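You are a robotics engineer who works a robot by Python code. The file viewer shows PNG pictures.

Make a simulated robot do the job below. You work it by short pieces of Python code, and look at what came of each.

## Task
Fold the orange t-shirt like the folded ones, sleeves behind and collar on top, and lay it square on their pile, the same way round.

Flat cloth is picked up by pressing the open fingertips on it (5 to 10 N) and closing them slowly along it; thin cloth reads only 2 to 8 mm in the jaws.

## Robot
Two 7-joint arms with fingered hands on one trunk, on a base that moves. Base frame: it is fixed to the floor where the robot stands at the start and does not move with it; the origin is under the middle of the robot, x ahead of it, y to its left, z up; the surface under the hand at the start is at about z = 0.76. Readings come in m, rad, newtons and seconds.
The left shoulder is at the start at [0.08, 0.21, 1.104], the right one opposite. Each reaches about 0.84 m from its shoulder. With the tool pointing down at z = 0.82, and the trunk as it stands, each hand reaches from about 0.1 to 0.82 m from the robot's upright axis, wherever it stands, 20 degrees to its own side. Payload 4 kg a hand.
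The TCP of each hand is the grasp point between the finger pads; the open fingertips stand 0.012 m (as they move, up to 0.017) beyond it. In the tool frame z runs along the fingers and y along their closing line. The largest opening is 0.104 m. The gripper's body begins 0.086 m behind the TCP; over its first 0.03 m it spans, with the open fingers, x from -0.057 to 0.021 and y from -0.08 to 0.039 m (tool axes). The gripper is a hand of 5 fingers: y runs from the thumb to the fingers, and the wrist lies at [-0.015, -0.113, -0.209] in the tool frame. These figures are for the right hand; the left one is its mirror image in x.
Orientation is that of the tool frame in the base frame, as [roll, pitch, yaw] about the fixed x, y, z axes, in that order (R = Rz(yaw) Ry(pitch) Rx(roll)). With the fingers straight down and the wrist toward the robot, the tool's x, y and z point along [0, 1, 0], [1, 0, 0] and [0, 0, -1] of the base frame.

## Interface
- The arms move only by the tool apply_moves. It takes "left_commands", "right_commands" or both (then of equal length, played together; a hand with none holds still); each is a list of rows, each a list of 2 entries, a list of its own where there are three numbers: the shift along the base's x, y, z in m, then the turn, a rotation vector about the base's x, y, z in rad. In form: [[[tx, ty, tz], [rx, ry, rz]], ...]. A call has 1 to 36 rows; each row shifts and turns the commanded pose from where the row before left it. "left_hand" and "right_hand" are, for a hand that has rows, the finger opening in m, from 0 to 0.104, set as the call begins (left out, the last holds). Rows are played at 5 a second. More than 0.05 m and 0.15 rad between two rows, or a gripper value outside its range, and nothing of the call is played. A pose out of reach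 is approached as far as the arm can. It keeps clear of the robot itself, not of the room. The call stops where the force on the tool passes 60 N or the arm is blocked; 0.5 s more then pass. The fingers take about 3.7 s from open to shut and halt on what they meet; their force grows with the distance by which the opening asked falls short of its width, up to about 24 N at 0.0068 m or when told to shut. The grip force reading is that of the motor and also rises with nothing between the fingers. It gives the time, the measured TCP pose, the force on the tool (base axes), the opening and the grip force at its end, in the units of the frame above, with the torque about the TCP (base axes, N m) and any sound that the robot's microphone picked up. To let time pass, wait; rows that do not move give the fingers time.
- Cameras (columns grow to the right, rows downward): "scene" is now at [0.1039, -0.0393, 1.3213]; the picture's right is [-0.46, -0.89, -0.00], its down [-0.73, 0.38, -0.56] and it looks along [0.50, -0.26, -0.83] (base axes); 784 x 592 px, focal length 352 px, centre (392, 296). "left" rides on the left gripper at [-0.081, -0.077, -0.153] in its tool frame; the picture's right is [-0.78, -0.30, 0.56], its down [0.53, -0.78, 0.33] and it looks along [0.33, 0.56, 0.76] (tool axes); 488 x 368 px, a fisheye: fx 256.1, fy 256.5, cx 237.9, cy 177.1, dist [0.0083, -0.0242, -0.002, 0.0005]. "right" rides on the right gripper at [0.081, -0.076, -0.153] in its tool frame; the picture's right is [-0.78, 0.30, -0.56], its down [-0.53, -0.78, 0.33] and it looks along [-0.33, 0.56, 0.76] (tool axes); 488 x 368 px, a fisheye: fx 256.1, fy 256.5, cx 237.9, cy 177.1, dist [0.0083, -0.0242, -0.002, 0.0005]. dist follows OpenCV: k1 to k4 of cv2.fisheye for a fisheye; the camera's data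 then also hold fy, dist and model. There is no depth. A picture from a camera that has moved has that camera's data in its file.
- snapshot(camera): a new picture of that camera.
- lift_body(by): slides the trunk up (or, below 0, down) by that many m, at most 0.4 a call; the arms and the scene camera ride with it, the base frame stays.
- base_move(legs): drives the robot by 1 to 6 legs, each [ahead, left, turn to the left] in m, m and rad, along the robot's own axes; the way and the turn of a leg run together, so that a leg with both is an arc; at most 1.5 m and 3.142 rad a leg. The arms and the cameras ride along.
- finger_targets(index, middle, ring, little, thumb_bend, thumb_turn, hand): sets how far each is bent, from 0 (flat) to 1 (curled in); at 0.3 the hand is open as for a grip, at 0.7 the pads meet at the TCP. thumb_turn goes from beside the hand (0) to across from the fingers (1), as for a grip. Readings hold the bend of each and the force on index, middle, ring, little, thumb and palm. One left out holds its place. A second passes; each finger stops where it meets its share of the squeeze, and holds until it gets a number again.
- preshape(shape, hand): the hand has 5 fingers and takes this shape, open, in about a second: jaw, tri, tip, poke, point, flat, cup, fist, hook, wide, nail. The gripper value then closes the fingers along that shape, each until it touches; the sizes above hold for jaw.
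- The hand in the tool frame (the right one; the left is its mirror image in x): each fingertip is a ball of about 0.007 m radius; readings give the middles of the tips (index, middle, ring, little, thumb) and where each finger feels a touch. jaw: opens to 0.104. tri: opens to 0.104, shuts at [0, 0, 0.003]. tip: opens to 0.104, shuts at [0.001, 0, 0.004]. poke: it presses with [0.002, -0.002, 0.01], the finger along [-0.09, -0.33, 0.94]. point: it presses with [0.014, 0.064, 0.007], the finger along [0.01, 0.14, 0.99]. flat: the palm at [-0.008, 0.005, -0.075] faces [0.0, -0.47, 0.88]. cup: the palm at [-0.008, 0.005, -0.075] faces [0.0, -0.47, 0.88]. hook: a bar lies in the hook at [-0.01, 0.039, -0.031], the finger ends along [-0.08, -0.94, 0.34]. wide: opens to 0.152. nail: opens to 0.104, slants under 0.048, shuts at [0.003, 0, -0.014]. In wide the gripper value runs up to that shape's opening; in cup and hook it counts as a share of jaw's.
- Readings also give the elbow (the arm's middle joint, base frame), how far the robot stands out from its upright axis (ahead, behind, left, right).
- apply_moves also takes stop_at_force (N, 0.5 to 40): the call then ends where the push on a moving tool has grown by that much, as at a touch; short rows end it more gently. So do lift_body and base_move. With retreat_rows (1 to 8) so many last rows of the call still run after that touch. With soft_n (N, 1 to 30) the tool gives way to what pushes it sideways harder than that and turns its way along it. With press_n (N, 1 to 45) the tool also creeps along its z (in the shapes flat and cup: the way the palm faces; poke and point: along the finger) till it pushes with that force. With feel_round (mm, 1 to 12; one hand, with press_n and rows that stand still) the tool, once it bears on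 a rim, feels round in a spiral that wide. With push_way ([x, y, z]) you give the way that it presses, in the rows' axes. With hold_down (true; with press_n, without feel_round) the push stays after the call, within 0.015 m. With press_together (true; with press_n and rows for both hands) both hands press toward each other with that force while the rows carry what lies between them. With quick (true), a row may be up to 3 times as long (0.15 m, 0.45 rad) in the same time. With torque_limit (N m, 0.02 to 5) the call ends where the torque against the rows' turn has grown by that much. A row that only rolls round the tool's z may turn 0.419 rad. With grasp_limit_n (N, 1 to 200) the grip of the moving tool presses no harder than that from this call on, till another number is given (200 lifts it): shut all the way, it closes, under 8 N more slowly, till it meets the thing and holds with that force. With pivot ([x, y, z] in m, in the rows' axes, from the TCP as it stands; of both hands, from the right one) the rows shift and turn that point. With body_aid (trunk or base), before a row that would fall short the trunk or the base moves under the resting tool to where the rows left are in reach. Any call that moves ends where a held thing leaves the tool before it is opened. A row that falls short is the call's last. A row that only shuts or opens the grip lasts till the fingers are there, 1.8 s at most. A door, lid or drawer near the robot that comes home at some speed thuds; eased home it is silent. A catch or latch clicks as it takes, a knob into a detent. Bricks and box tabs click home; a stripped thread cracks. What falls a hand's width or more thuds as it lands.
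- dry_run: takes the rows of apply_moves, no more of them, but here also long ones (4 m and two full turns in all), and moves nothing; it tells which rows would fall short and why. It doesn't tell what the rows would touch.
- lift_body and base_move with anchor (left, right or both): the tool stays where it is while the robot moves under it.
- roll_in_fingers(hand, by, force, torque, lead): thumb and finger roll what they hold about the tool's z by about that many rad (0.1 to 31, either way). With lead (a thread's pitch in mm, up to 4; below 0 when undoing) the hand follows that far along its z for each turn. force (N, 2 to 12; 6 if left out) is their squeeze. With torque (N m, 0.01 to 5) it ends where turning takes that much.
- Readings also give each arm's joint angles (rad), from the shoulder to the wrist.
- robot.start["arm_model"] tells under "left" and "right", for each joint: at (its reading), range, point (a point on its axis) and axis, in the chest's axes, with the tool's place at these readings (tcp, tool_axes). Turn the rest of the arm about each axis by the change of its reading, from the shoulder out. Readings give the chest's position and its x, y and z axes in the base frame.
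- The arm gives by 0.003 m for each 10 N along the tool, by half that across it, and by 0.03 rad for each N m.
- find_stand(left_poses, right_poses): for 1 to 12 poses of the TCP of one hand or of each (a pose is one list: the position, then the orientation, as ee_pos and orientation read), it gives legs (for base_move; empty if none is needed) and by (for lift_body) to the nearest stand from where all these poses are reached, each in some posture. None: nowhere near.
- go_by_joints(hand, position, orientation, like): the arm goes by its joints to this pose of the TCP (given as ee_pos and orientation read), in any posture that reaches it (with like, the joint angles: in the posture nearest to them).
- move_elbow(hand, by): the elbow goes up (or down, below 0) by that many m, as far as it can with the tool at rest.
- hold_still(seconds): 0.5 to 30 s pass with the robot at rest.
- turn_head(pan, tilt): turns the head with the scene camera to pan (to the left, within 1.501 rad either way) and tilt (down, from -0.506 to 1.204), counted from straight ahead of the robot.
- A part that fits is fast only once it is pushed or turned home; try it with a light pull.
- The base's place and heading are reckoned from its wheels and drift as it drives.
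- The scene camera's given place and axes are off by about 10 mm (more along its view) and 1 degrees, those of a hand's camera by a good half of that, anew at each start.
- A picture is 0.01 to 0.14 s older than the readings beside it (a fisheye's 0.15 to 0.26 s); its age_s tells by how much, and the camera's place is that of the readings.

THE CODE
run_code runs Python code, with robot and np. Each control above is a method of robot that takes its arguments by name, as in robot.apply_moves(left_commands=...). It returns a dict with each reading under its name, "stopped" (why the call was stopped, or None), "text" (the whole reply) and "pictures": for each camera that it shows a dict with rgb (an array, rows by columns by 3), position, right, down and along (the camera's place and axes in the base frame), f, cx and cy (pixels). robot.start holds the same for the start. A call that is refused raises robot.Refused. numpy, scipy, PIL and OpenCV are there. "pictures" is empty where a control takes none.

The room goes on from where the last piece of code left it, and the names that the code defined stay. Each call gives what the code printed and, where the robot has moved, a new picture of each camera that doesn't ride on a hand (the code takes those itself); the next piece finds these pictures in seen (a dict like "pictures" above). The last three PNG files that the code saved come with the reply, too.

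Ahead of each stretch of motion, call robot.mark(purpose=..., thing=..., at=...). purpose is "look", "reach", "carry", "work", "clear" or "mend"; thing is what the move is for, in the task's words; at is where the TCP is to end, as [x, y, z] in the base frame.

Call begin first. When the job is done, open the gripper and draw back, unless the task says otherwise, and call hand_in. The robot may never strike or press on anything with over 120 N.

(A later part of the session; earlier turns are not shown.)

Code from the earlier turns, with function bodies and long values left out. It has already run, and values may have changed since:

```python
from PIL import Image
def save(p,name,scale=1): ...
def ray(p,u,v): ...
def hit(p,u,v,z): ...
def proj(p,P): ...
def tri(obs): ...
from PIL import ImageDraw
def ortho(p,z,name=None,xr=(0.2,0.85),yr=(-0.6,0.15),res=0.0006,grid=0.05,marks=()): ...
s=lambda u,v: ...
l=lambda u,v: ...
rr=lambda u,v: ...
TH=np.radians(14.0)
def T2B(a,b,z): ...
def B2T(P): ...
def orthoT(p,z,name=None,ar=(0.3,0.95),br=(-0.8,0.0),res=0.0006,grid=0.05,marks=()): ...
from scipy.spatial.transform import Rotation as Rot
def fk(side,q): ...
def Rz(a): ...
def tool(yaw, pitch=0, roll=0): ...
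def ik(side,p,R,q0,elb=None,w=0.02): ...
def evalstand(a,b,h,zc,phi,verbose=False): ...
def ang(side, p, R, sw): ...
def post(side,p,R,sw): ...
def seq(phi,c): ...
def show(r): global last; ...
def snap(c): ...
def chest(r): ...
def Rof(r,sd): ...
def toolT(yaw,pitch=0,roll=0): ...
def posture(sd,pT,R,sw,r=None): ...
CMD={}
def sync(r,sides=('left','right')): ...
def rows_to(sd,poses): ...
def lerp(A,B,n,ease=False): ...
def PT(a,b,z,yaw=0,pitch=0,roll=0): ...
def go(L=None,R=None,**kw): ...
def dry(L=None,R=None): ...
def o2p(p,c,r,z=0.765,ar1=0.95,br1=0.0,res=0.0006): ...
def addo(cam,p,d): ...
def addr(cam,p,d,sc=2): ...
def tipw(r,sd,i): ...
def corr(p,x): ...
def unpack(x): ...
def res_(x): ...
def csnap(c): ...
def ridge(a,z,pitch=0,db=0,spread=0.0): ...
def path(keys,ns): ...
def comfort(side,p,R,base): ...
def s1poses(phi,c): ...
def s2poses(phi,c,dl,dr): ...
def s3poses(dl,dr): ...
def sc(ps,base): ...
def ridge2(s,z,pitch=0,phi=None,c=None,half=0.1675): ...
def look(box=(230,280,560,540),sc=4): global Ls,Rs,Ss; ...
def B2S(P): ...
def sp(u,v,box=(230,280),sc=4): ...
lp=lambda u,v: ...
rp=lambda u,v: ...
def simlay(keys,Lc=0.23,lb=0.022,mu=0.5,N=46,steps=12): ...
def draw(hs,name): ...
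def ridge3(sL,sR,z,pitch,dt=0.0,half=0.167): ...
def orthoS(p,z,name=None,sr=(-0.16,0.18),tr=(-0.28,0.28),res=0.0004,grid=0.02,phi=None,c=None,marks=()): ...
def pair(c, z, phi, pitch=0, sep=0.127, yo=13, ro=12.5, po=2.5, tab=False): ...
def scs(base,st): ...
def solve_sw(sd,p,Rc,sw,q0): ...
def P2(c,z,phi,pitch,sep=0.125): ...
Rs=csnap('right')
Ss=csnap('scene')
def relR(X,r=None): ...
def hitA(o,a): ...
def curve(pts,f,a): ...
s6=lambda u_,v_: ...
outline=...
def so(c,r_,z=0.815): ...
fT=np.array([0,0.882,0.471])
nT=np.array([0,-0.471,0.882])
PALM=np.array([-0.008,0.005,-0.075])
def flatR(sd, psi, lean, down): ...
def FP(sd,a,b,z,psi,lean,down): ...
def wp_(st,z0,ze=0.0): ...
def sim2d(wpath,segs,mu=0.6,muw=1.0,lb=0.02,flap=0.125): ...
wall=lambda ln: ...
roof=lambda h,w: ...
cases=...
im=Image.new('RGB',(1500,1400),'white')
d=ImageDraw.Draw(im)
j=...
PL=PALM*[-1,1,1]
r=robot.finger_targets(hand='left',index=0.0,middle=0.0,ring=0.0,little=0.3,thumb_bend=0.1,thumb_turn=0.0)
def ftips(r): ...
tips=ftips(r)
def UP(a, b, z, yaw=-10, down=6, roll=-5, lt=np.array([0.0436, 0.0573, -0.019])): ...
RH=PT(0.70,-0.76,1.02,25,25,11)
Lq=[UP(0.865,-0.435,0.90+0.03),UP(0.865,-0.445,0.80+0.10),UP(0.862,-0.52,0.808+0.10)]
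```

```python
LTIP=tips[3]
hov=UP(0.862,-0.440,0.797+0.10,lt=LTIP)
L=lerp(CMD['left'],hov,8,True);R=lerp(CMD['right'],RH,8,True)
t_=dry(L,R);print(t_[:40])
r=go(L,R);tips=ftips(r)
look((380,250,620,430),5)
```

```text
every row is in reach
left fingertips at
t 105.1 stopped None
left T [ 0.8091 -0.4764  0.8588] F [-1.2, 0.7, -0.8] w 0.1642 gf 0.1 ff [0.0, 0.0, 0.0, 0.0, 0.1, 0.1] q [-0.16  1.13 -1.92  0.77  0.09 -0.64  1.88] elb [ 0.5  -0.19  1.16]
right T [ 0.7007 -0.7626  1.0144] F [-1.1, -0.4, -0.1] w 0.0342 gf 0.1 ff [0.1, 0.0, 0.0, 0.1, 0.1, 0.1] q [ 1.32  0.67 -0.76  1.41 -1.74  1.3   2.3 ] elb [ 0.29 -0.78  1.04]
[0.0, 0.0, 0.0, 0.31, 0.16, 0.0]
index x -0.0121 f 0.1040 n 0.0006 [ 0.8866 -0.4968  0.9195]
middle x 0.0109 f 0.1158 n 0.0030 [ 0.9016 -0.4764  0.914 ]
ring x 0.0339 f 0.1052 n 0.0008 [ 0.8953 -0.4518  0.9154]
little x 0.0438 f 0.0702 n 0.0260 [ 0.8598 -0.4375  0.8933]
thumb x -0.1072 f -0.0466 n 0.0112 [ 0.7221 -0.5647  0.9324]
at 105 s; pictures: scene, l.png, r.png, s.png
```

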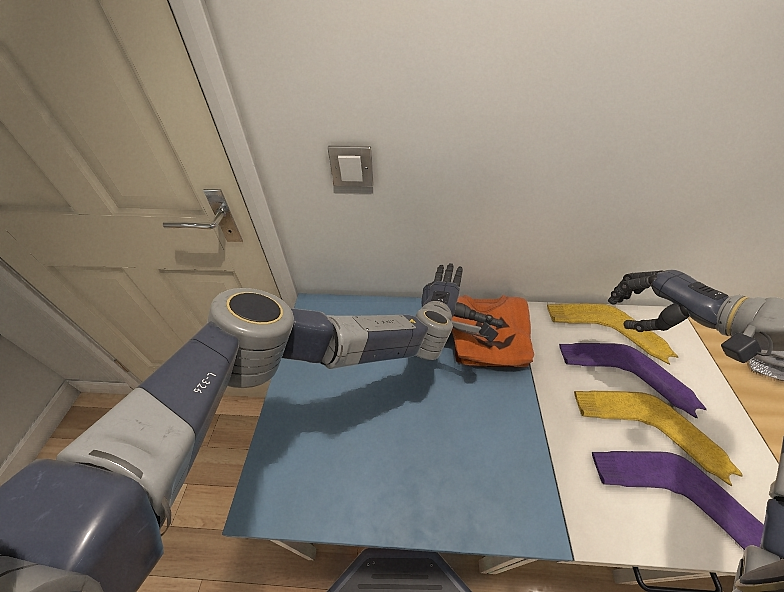

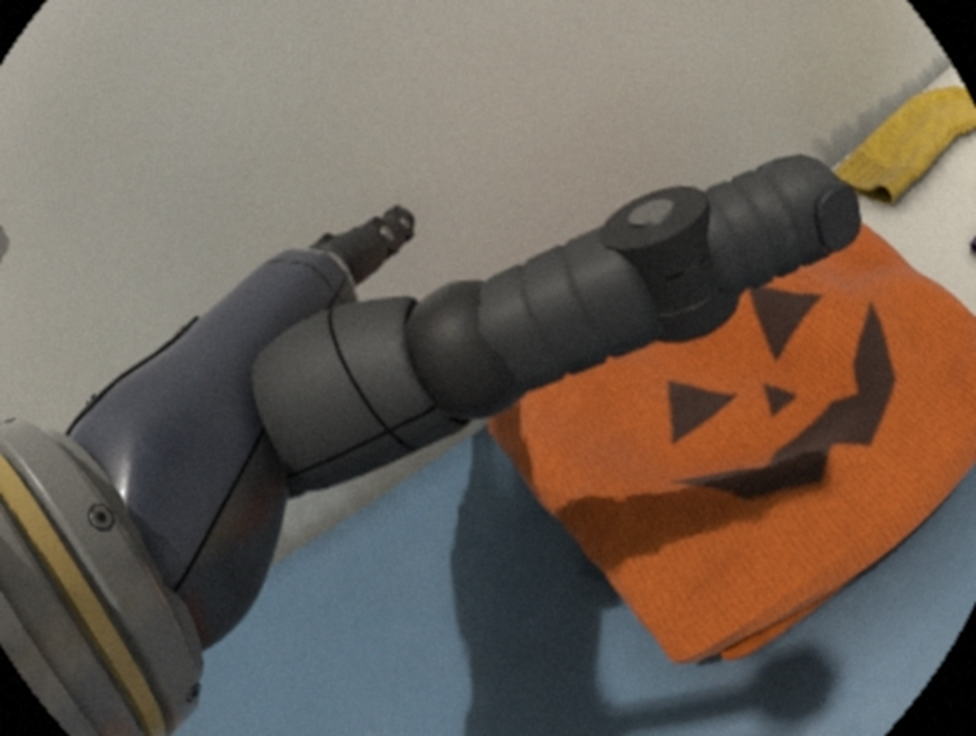

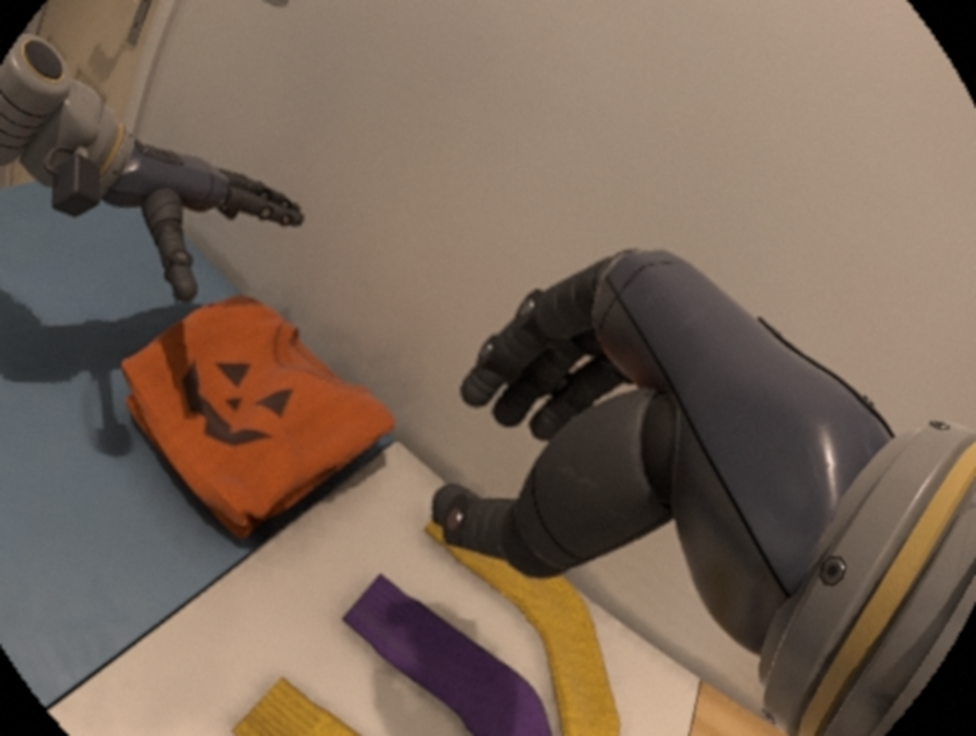

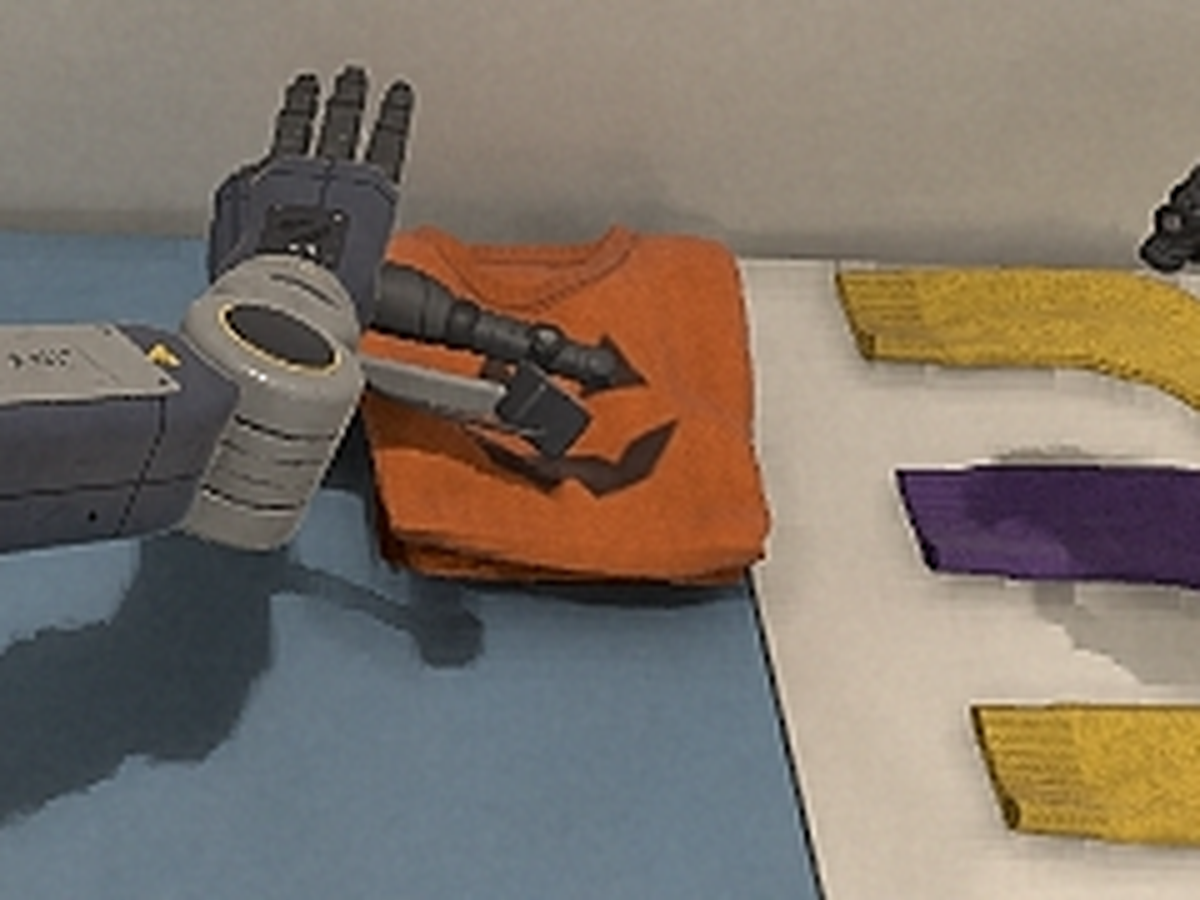

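```python
r=robot.lift_body(by=-0.087);show(r);tips=ftips(r)
CMD['left']=(CMD['left'][0]+[0,0,-0.087],CMD['left'][1]);CMD['right']=(CMD['right'][0]+[0,0,-0.087],CMD['right'][1])
k1=UP(0.860,-0.490,0.8115,yaw=-11,lt=LTIP);k2=UP(0.856,-0.524,0.813,yaw=-13,lt=LTIP)
print(dry([k1,k2])[:250])
robot.mark(purpose='mend',thing='orange t-shirt',at=[float(v) for v in k2[0]])
r=go(lerp(CMD['left'],k1,8),None);tips=ftips(r)
look((380,230,620,410),5)
```

```text
t 106.7 stopped None
left T [ 0.8089 -0.4764  0.7735] F [-0.1, 1.8, -0.8] w 0.1651 gf 0.0 ff [0.0, 0.0, 0.1, 0.1, 0.1, 0.1] q [-0.16  1.13 -1.92  0.78  0.1  -0.65  1.88] elb [ 0.5  -0.19  1.08]
right T [ 0.7    -0.7619  0.9288] F [-1.9, -0.3, -0.4] w 0.0342 gf 0.0 ff [0.0, 0.0, 0.0, 0.0, 0.0, 0.0] q [ 1.33  0.68 -0.78  1.41 -1.74  1.3   2.31] elb [ 0.29 -0.78  0.96]
[0.0, 0.0, 0.0, 0.3, 0.13, 0.0]
index x -0.0121 f 0.1040 n 0.0006 [ 0.8863 -0.4968  0.8343]
middle x 0.0109 f 0.1158 n 0.0030 [ 0.9013 -0.4764  0.8288]
ring x 0.0339 f 0.1052 n 0.0008 [ 0.8951 -0.4518  0.8302]
little x 0.0445 f 0.0717 n 0.0258 [ 0.8611 -0.4371  0.8081]
thumb x -0.1081 f -0.0467 n 0.0112 [ 0.7215 -0.5656  0.8471]
every row is in reach
left fingertips at the last pose, as now bent (base frame): [[0.992, -0.352, 0.836], [1.002, -0.329, 0.832], [0.992, -0.307, 0.832], [0.955, -0.299, 0.81], [0.843, -0.451, 0.849]]
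t 108.7 stopped None
left T [ 0.8069 -0.5247  0.7734] F [0.4, 0.3, -1.8] w 0.1654 gf 0.1 ff [0.0, 0.0, 0.0, 0.1, 0.0, 0.1] q [-0.34  1.12 -1.85  0.61  0.16 -0.62  1.83] elb [ 0.49 -0.24  1.07]
right T [ 0.7003 -0.7621  0.928 ] F [-2.1, -0.1, -0.8] w 0.0342 gf 0.1 ff [0.0, 0.1, 0.0, 0.0, 0.1, 0.0] q [ 1.33  0.68 -0.78  1.41 -1.74  1.29  2.31] elb [ 0.29 -0.78  0.96]
[0.0, 0.0, 0.0, 0.3, 0.12, 0.0]
index x -0.0120 f 0.1036 n -0.0001 [ 0.884  -0.5461  0.8347]
middle x 0.0109 f 0.1158 n 0.0030 [ 0.8995 -0.5261  0.8284]
ring x 0.0339 f 0.1052 n 0.0008 [ 0.8936 -0.5014  0.8299]
little x 0.0445 f 0.0717 n 0.0258 [ 0.8598 -0.4862  0.808 ]
thumb x -0.1078 f -0.0472 n 0.0107 [ 0.7182 -0.6126  0.8474]
at 109 s; pictures: scene, l.png, r.png, s.png
```

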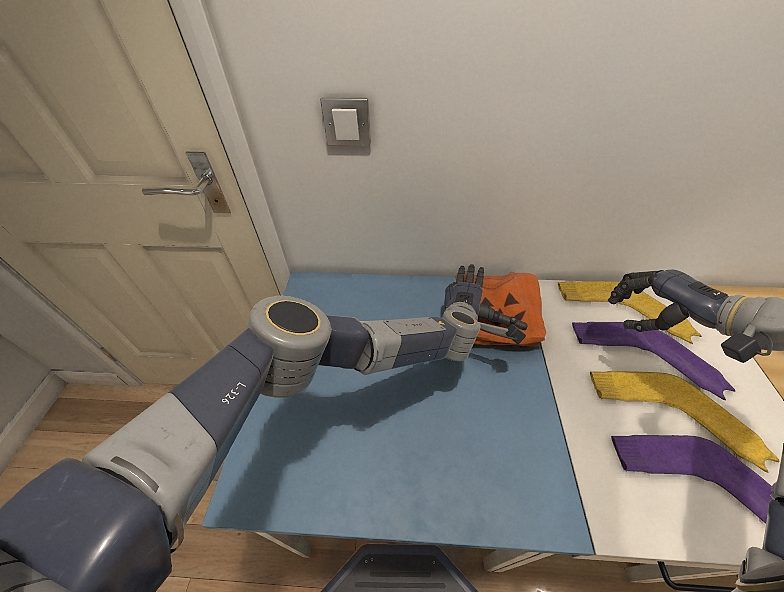

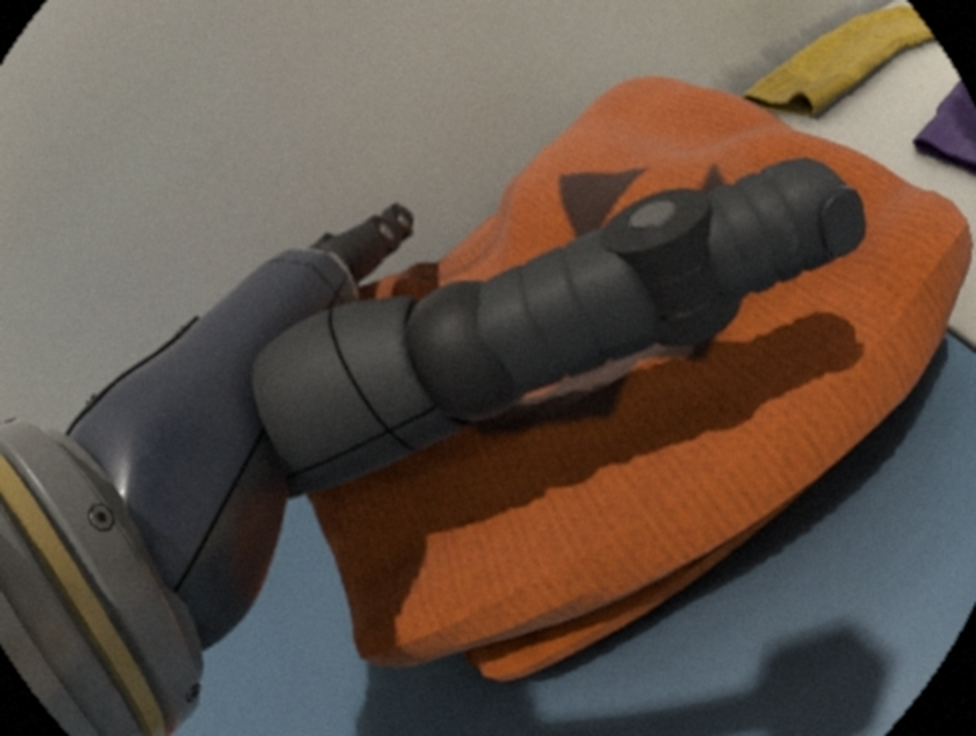

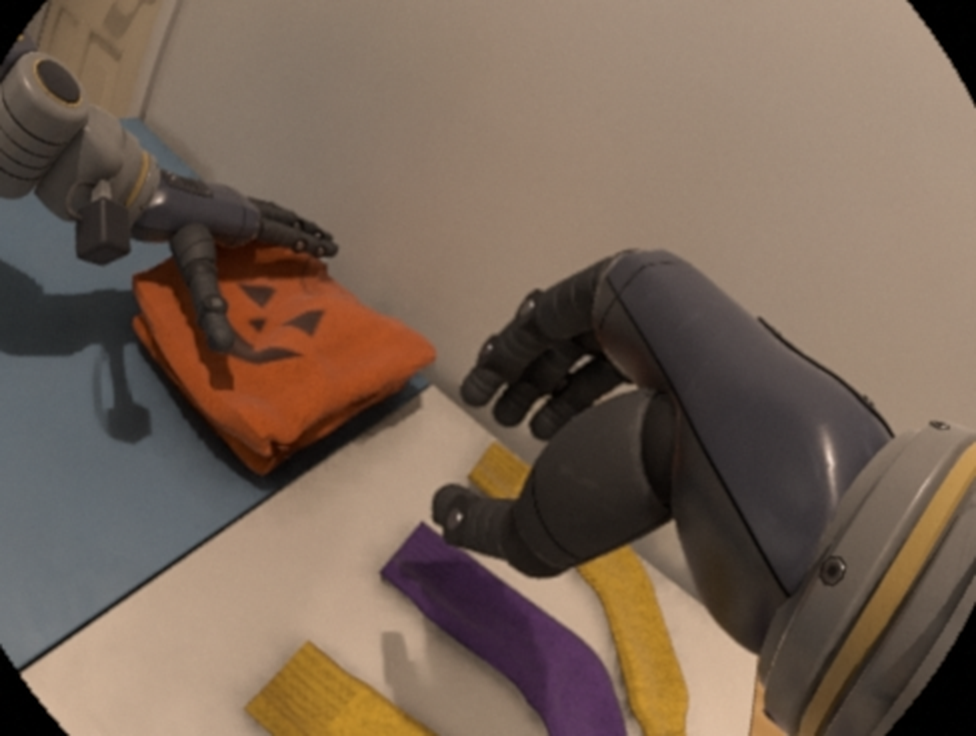

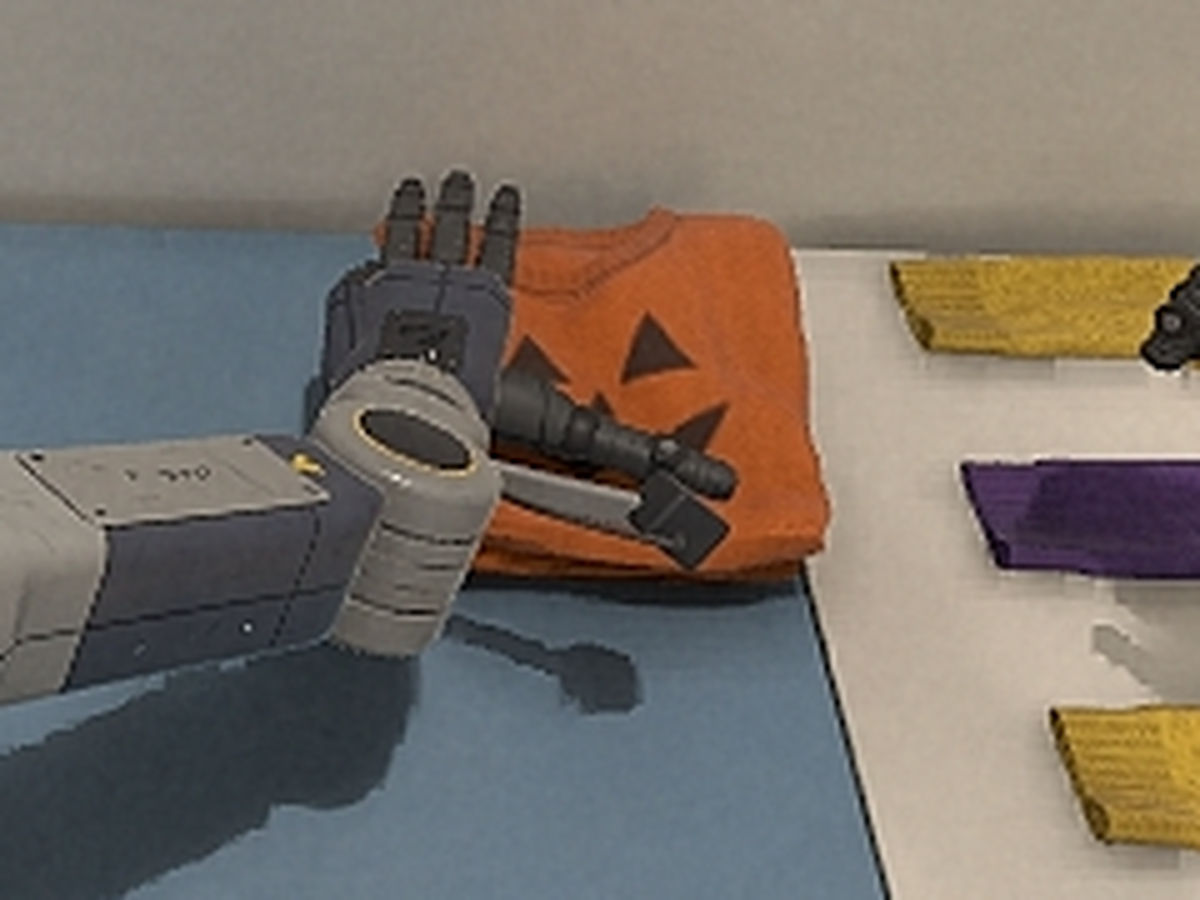

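```python
bx=(380,230);s5=lambda u_,v_:sp(u_,v_,bx,5)
pts=dict(eyeLtip=[s5(526,336),rp(273,286)],eyeRtip=[s5(648,314),lp(558,174),rp(324,310)],eyeRout=[s5(695,366),lp(646,168),rp(314,337)],mR=[s5(727,402),lp(716,164),rp(302,354)])
for n_,o in pts.items():
    X,e=tri(o);print(n_,np.round(B2T(X),4),np.round(e,4))
orthoT(Ss,0.815,'s.png',ar=(0.66,0.96),br=(-0.73,-0.43),res=0.0003,grid=0.02,marks=outline)
Image.fromarray(Rs['rgb'][70:260,40:240]).resize((1200,1140),Image.BICUBIC).save('r.png')
```

```text
eyeLtip [ 0.8191 -0.5507  0.8163] [0.0003 0.0003]
eyeRtip [ 0.8226 -0.6026  0.8315] [0.0005 0.0005 0.0005]
eyeRout [ 0.7961 -0.6202  0.8284] [0.0007 0.0007 0.    ]
mR [ 0.7749 -0.6302  0.8293] [0.001  0.001  0.0001]
at 109 s; pictures: s.png, r.png
```

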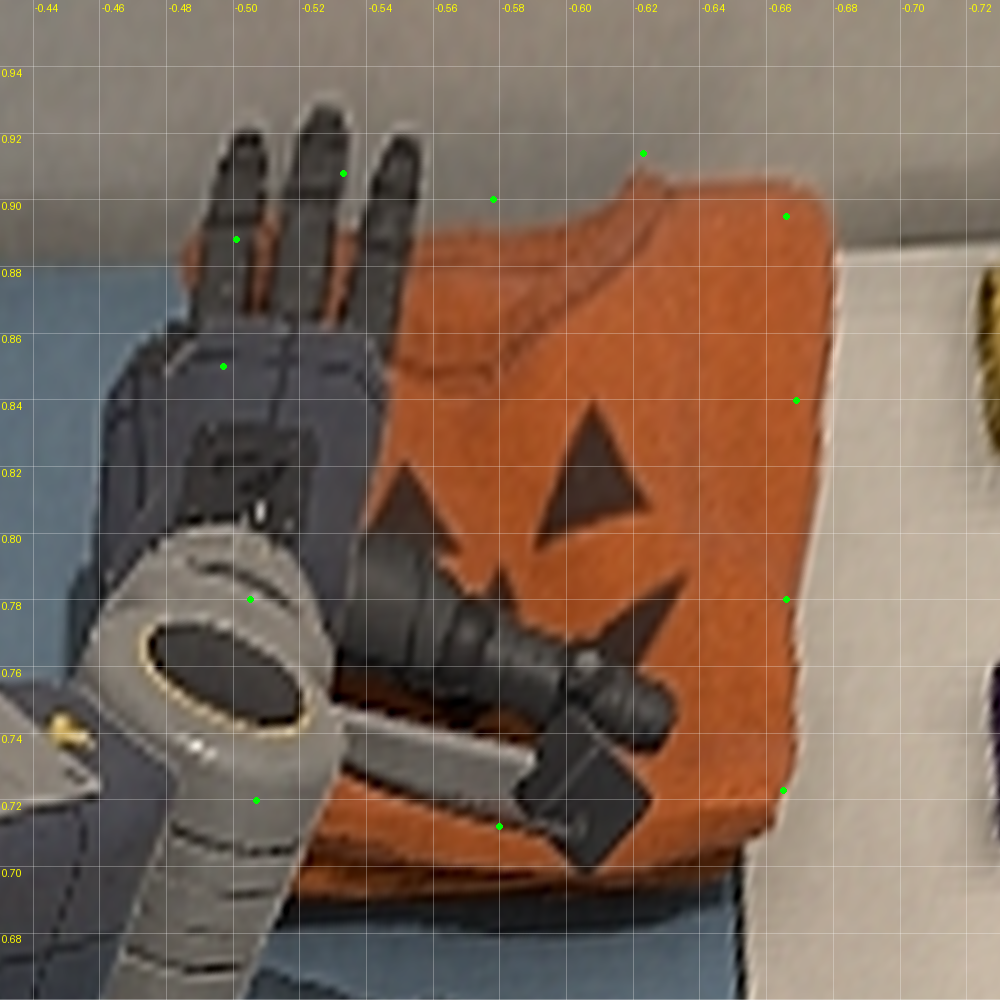

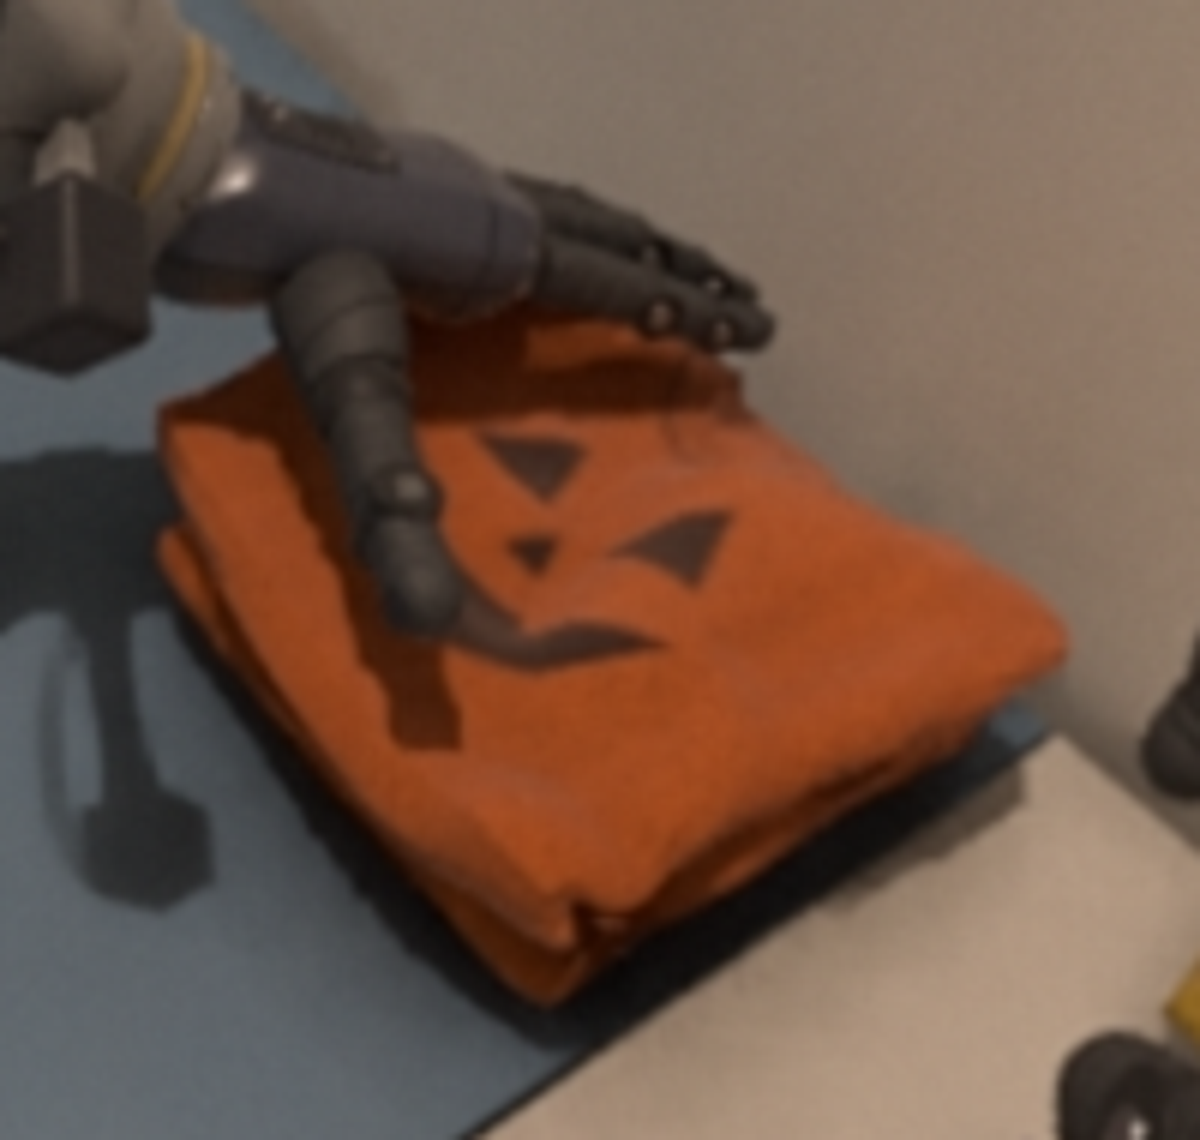

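```python
k2=UP(0.858,-0.526,0.8125,yaw=-13,lt=LTIP)
r=go(lerp(CMD['left'],k2,7),None);tips=ftips(r)
look((380,230,620,410),5)
orthoT(Ss,0.815,'s.png',ar=(0.66,0.96),br=(-0.73,-0.43),res=0.0003,grid=0.02,marks=outline)
Image.fromarray(Rs['rgb'][70:260,40:240]).resize((1200,1140),Image.BICUBIC).save('r.png')
```

```text
t 110.5 stopped None
left T [ 0.8031 -0.5592  0.7748] F [-1.0, 2.2, -1.7] w 0.1658 gf 0.0 ff [0.0, 0.0, 0.0, 0.0, 0.0, 0.1] q [-0.46  1.13 -1.85  0.48  0.22 -0.57  1.81] elb [ 0.49 -0.27  1.07]
right T [ 0.7003 -0.7621  0.928 ] F [-2.2, 0.2, -0.4] w 0.0342 gf 0.0 ff [0.0, 0.0, 0.0, 0.1, 0.0, 0.1] q [ 1.33  0.68 -0.78  1.41 -1.74  1.29  2.31] elb [ 0.29 -0.78  0.96]
[0.0, 0.0, 0.0, 0.3, 0.11, 0.0]
index x -0.0121 f 0.1048 n 0.0001 [ 0.8802 -0.5834  0.8361]
middle x 0.0109 f 0.1158 n 0.0030 [ 0.8953 -0.5636  0.8303]
ring x 0.0339 f 0.1052 n 0.0008 [ 0.8902 -0.5387  0.8317]
little x 0.0445 f 0.0717 n 0.0258 [ 0.857  -0.5224  0.8095]
thumb x -0.1078 f -0.0472 n 0.0107 [ 0.7111 -0.6439  0.8486]
at 112 s; pictures: scene, l.png, s.png, r.png
```

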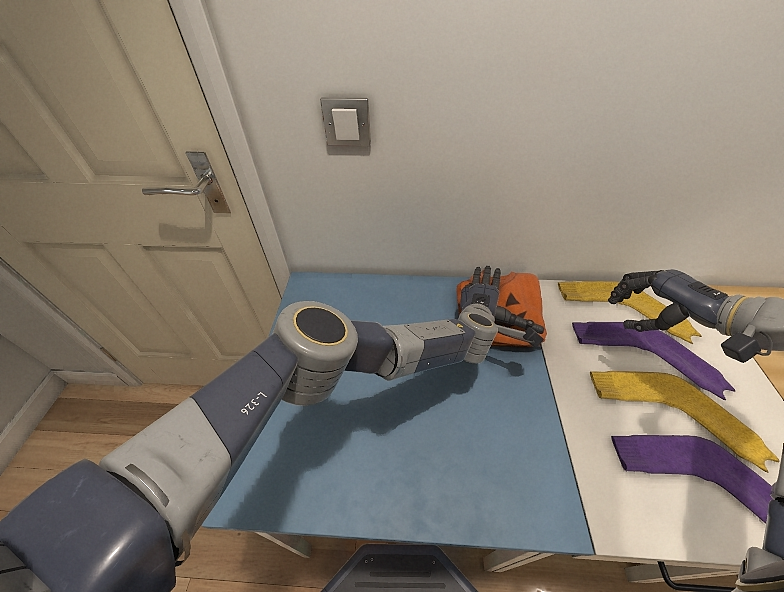

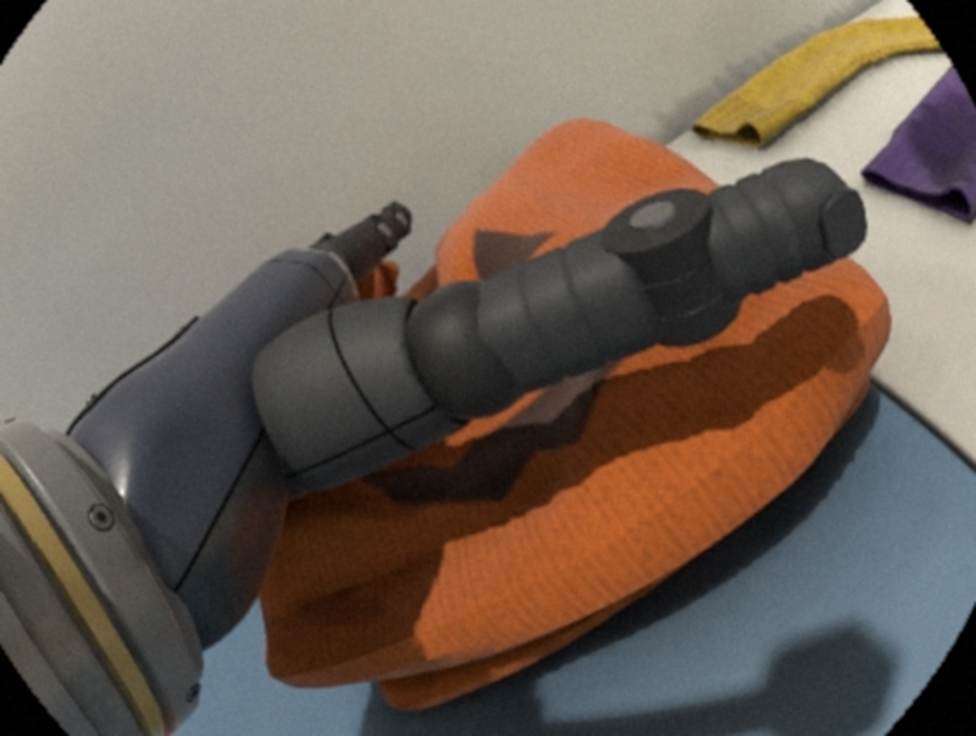

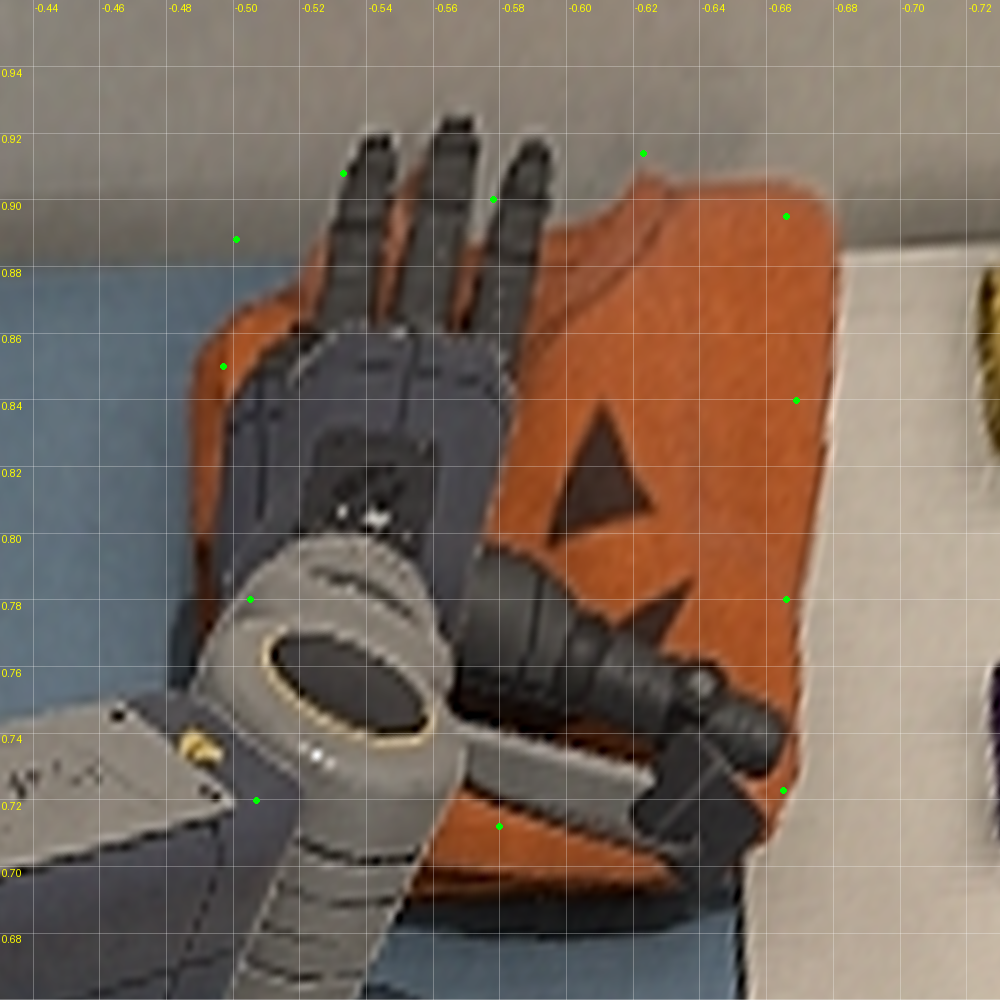

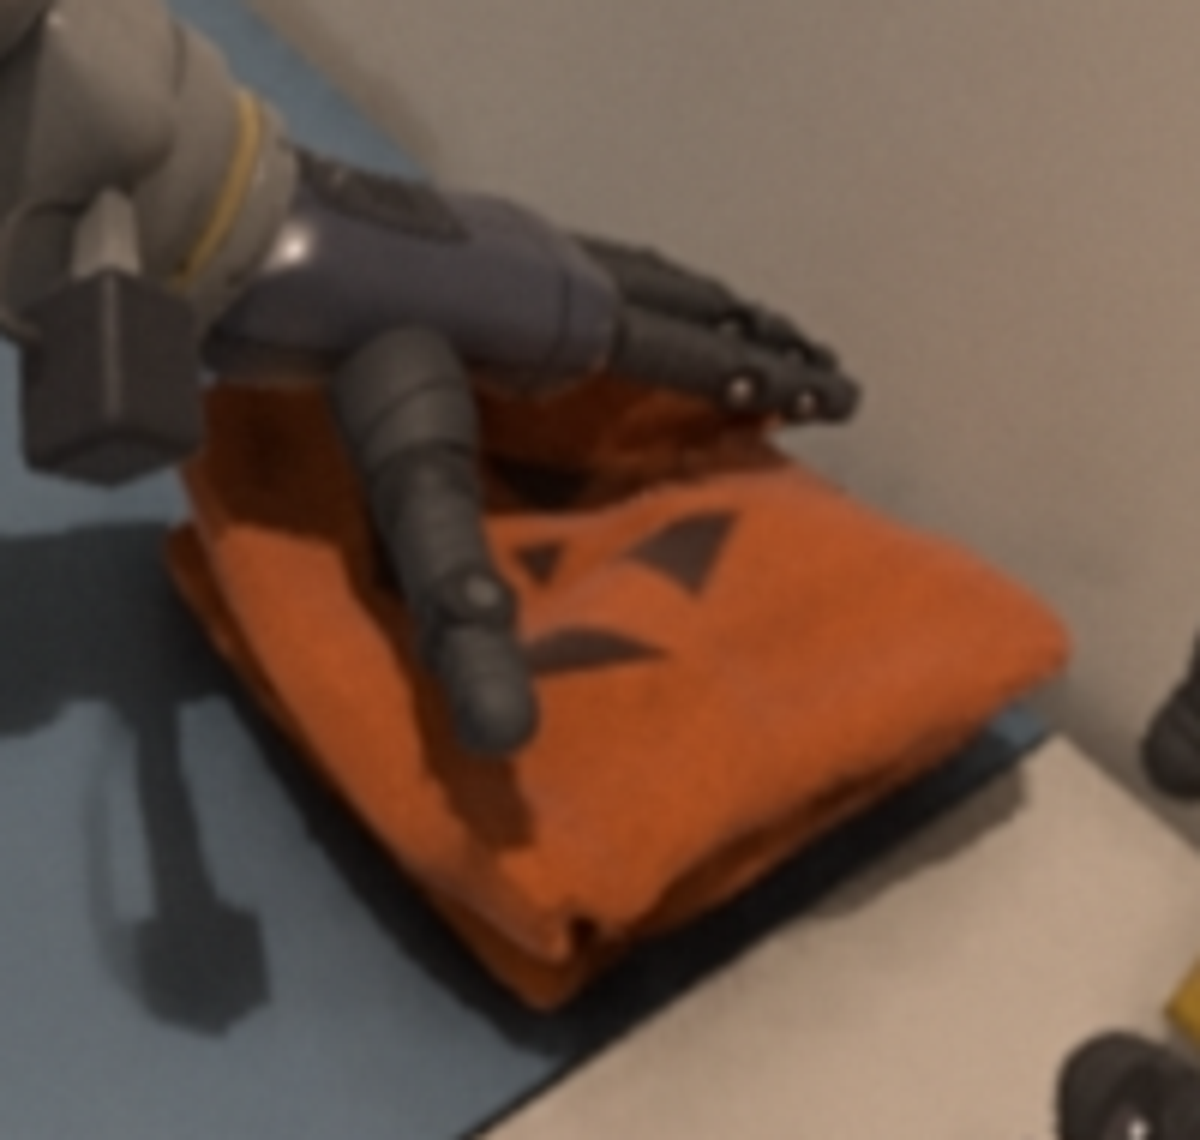

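```python
k3=UP(0.857,-0.508,0.838,yaw=-12,lt=LTIP);k4=UP(0.80,-0.36,0.95,yaw=-10,lt=LTIP)
robot.mark(purpose='clear',thing='orange t-shirt',at=[float(v) for v in k4[0]])
L=lerp(CMD['left'],k3,4)+lerp(k3,UP(0.85,-0.48,0.875,yaw=-12,lt=LTIP),3)+lerp(UP(0.85,-0.48,0.875,yaw=-12,lt=LTIP),k4,6)
r=go(L,None)
look((380,230,620,410),5)
orthoT(Ss,0.815,'s.png',ar=(0.66,0.96),br=(-0.73,-0.43),res=0.0003,grid=0.02,marks=outline)
Image.fromarray(Rs['rgb'][70:260,40:240]).resize((1200,1140),Image.BICUBIC).save('r.png')
```

```text
t 115.9 stopped None
left T [ 0.7469 -0.396   0.9121] F [0.1, 0.7, -1.5] w 0.1654 gf 0.0 ff [0.0, 0.0, 0.0, 0.0, 0.0, 0.1] q [ 0.3   1.42 -1.91  1.56  0.27 -0.94  1.72] elb [ 0.5  -0.06  1.16]
right T [ 0.7001 -0.7617  0.9279] F [-1.2, -0.7, -0.7] w 0.0342 gf 0.1 ff [0.0, 0.1, 0.0, 0.0, 0.1, 0.0] q [ 1.33  0.68 -0.78  1.41 -1.73  1.29  2.31] elb [ 0.29 -0.78  0.96]
at 116 s; pictures: scene, l.png, s.png, r.png
```

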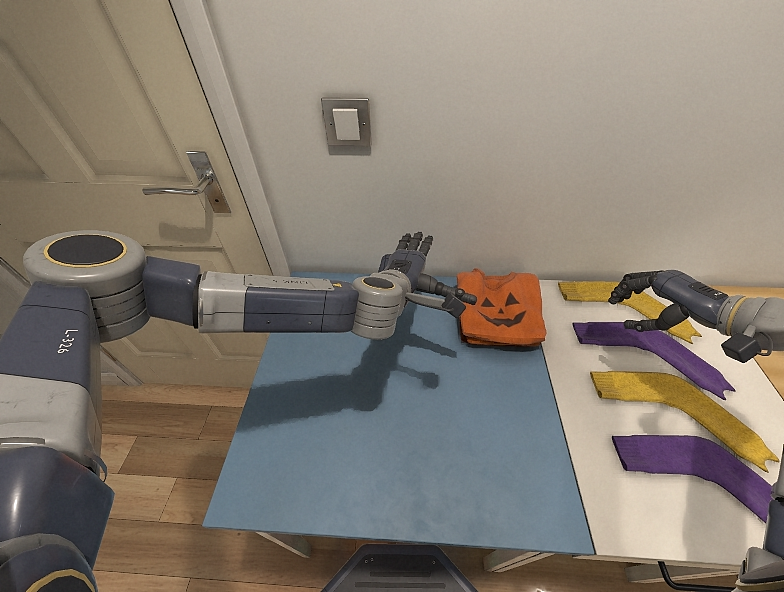

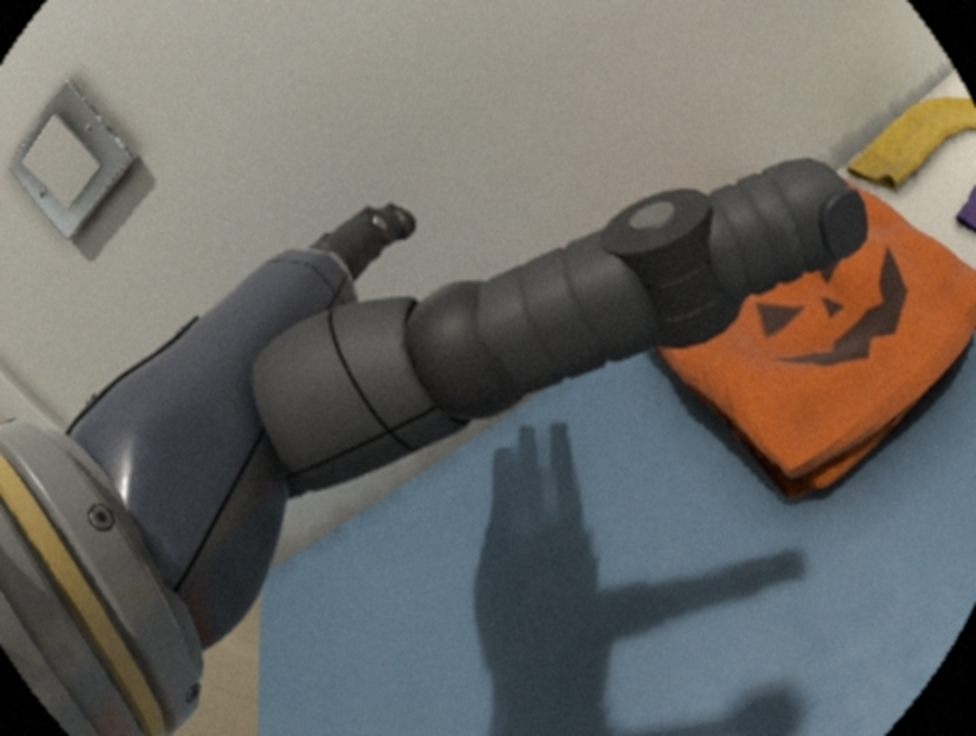

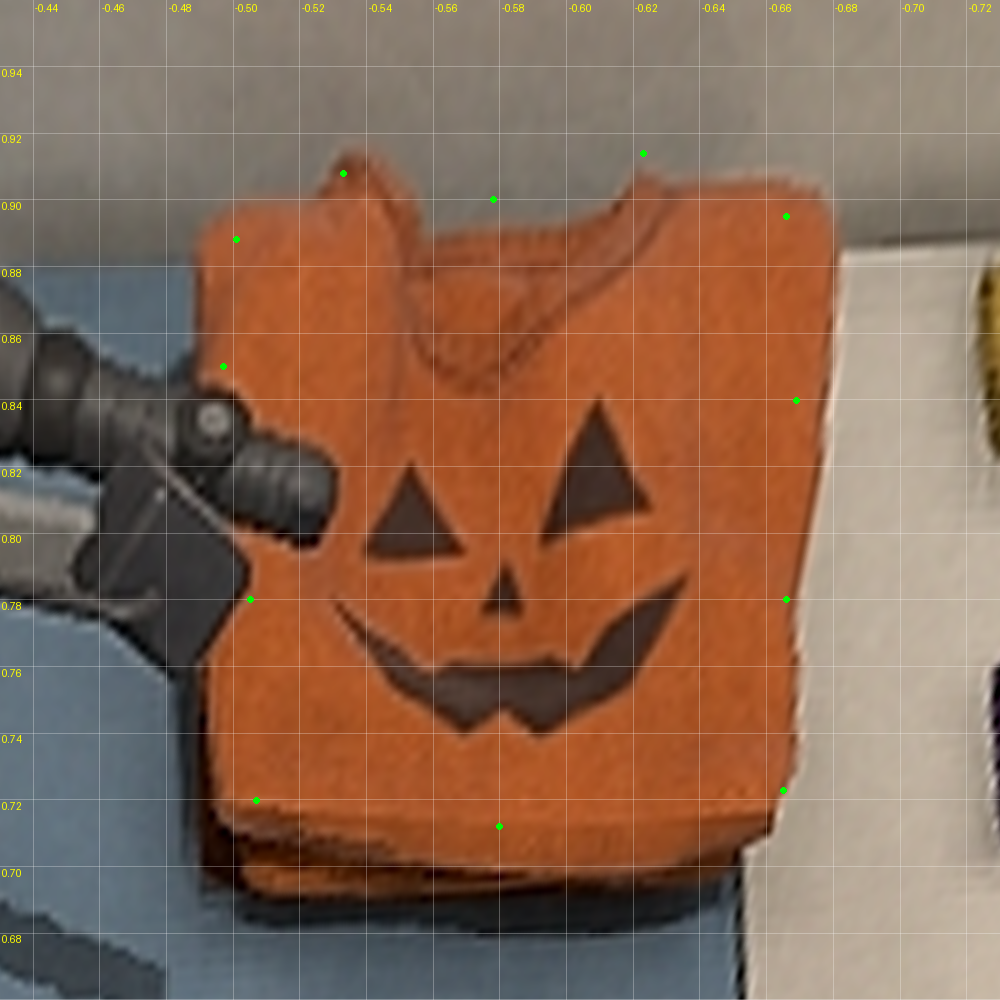

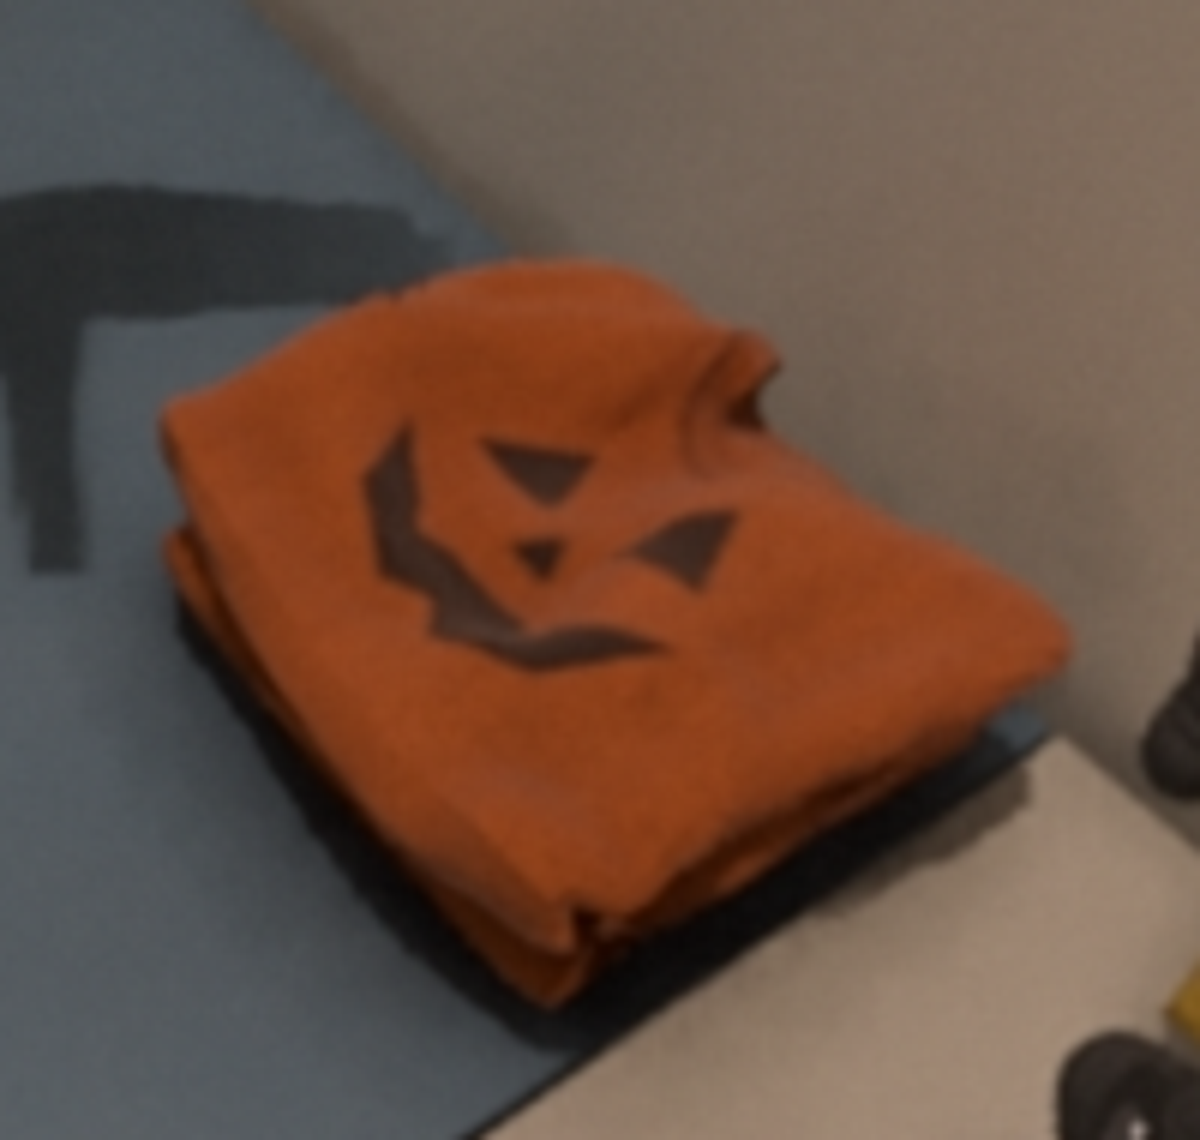

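```python
def rc(u_,v_): return (Rs,40+(u_+.5)/6-.5,70+(v_+.5)/6-.5)
pts=dict(eyeLtip=[so(410,462),rc(597,458),lp(757,304)],eyeRtip=[so(599,397),rc(740,511)],eyeLout=[so(361,555),rc(480,436),lp(765,338)],mL=[so(332,600),rc(413,420),lp(772,360)],collarSeamL=[so(340,163),rc(745,335)],collarTipL=[so(358,150),rc(780,362)],cornerNL=[so(222,810),rc(163,412),lp(790,477)],cornerNR=[so(772,830),rc(565,948)],shR=[so(822,195),rc(1068,640)],shL=[so(215,218),rc(610,265)])
for n_,o in pts.items():
    X,e=tri(o);print(n_,np.round(B2T(X),4),np.round(e,4))
a=orthoT(Rs,0.822,None,ar=(0.67,0.95),br=(-0.71,-0.44),res=0.0004,grid=0.02,marks=outline)
b=orthoT(Ss,0.822,None,ar=(0.67,0.95),br=(-0.71,-0.44),res=0.0004,grid=0.02,marks=outline)
c=Image.new('RGB',(a.width*2,a.height));c.paste(a,(0,0));c.paste(b,(a.width,0));c.save('r.png')
```

```text
eyeLtip [ 0.8229 -0.5544  0.8114] [0.0015 0.0003 0.0017]
eyeRtip [ 0.8244 -0.6032  0.8317] [0.0008 0.0008]
eyeLout [ 0.7932 -0.5386  0.8147] [0.0005 0.0001 0.0006]
mL [ 0.7763 -0.5298  0.8177] [0.0015 0.0002 0.0015]
collarSeamL [ 0.9022 -0.5298  0.822 ] [0.0012 0.0012]
collarTipL [ 0.9148 -0.5372  0.8142] [0.0008 0.0008]
cornerNL [ 0.7191 -0.4972  0.8111] [0.0006 0.0011 0.0017]
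cornerNR [ 0.7205 -0.6677  0.8011] [0.0004 0.0004]
shR [ 0.893  -0.6726  0.8216] [0.0013 0.0013]
shL [ 0.8769 -0.4912  0.8278] [0.0034 0.0034]
at 116 s; pictures: r.png
```

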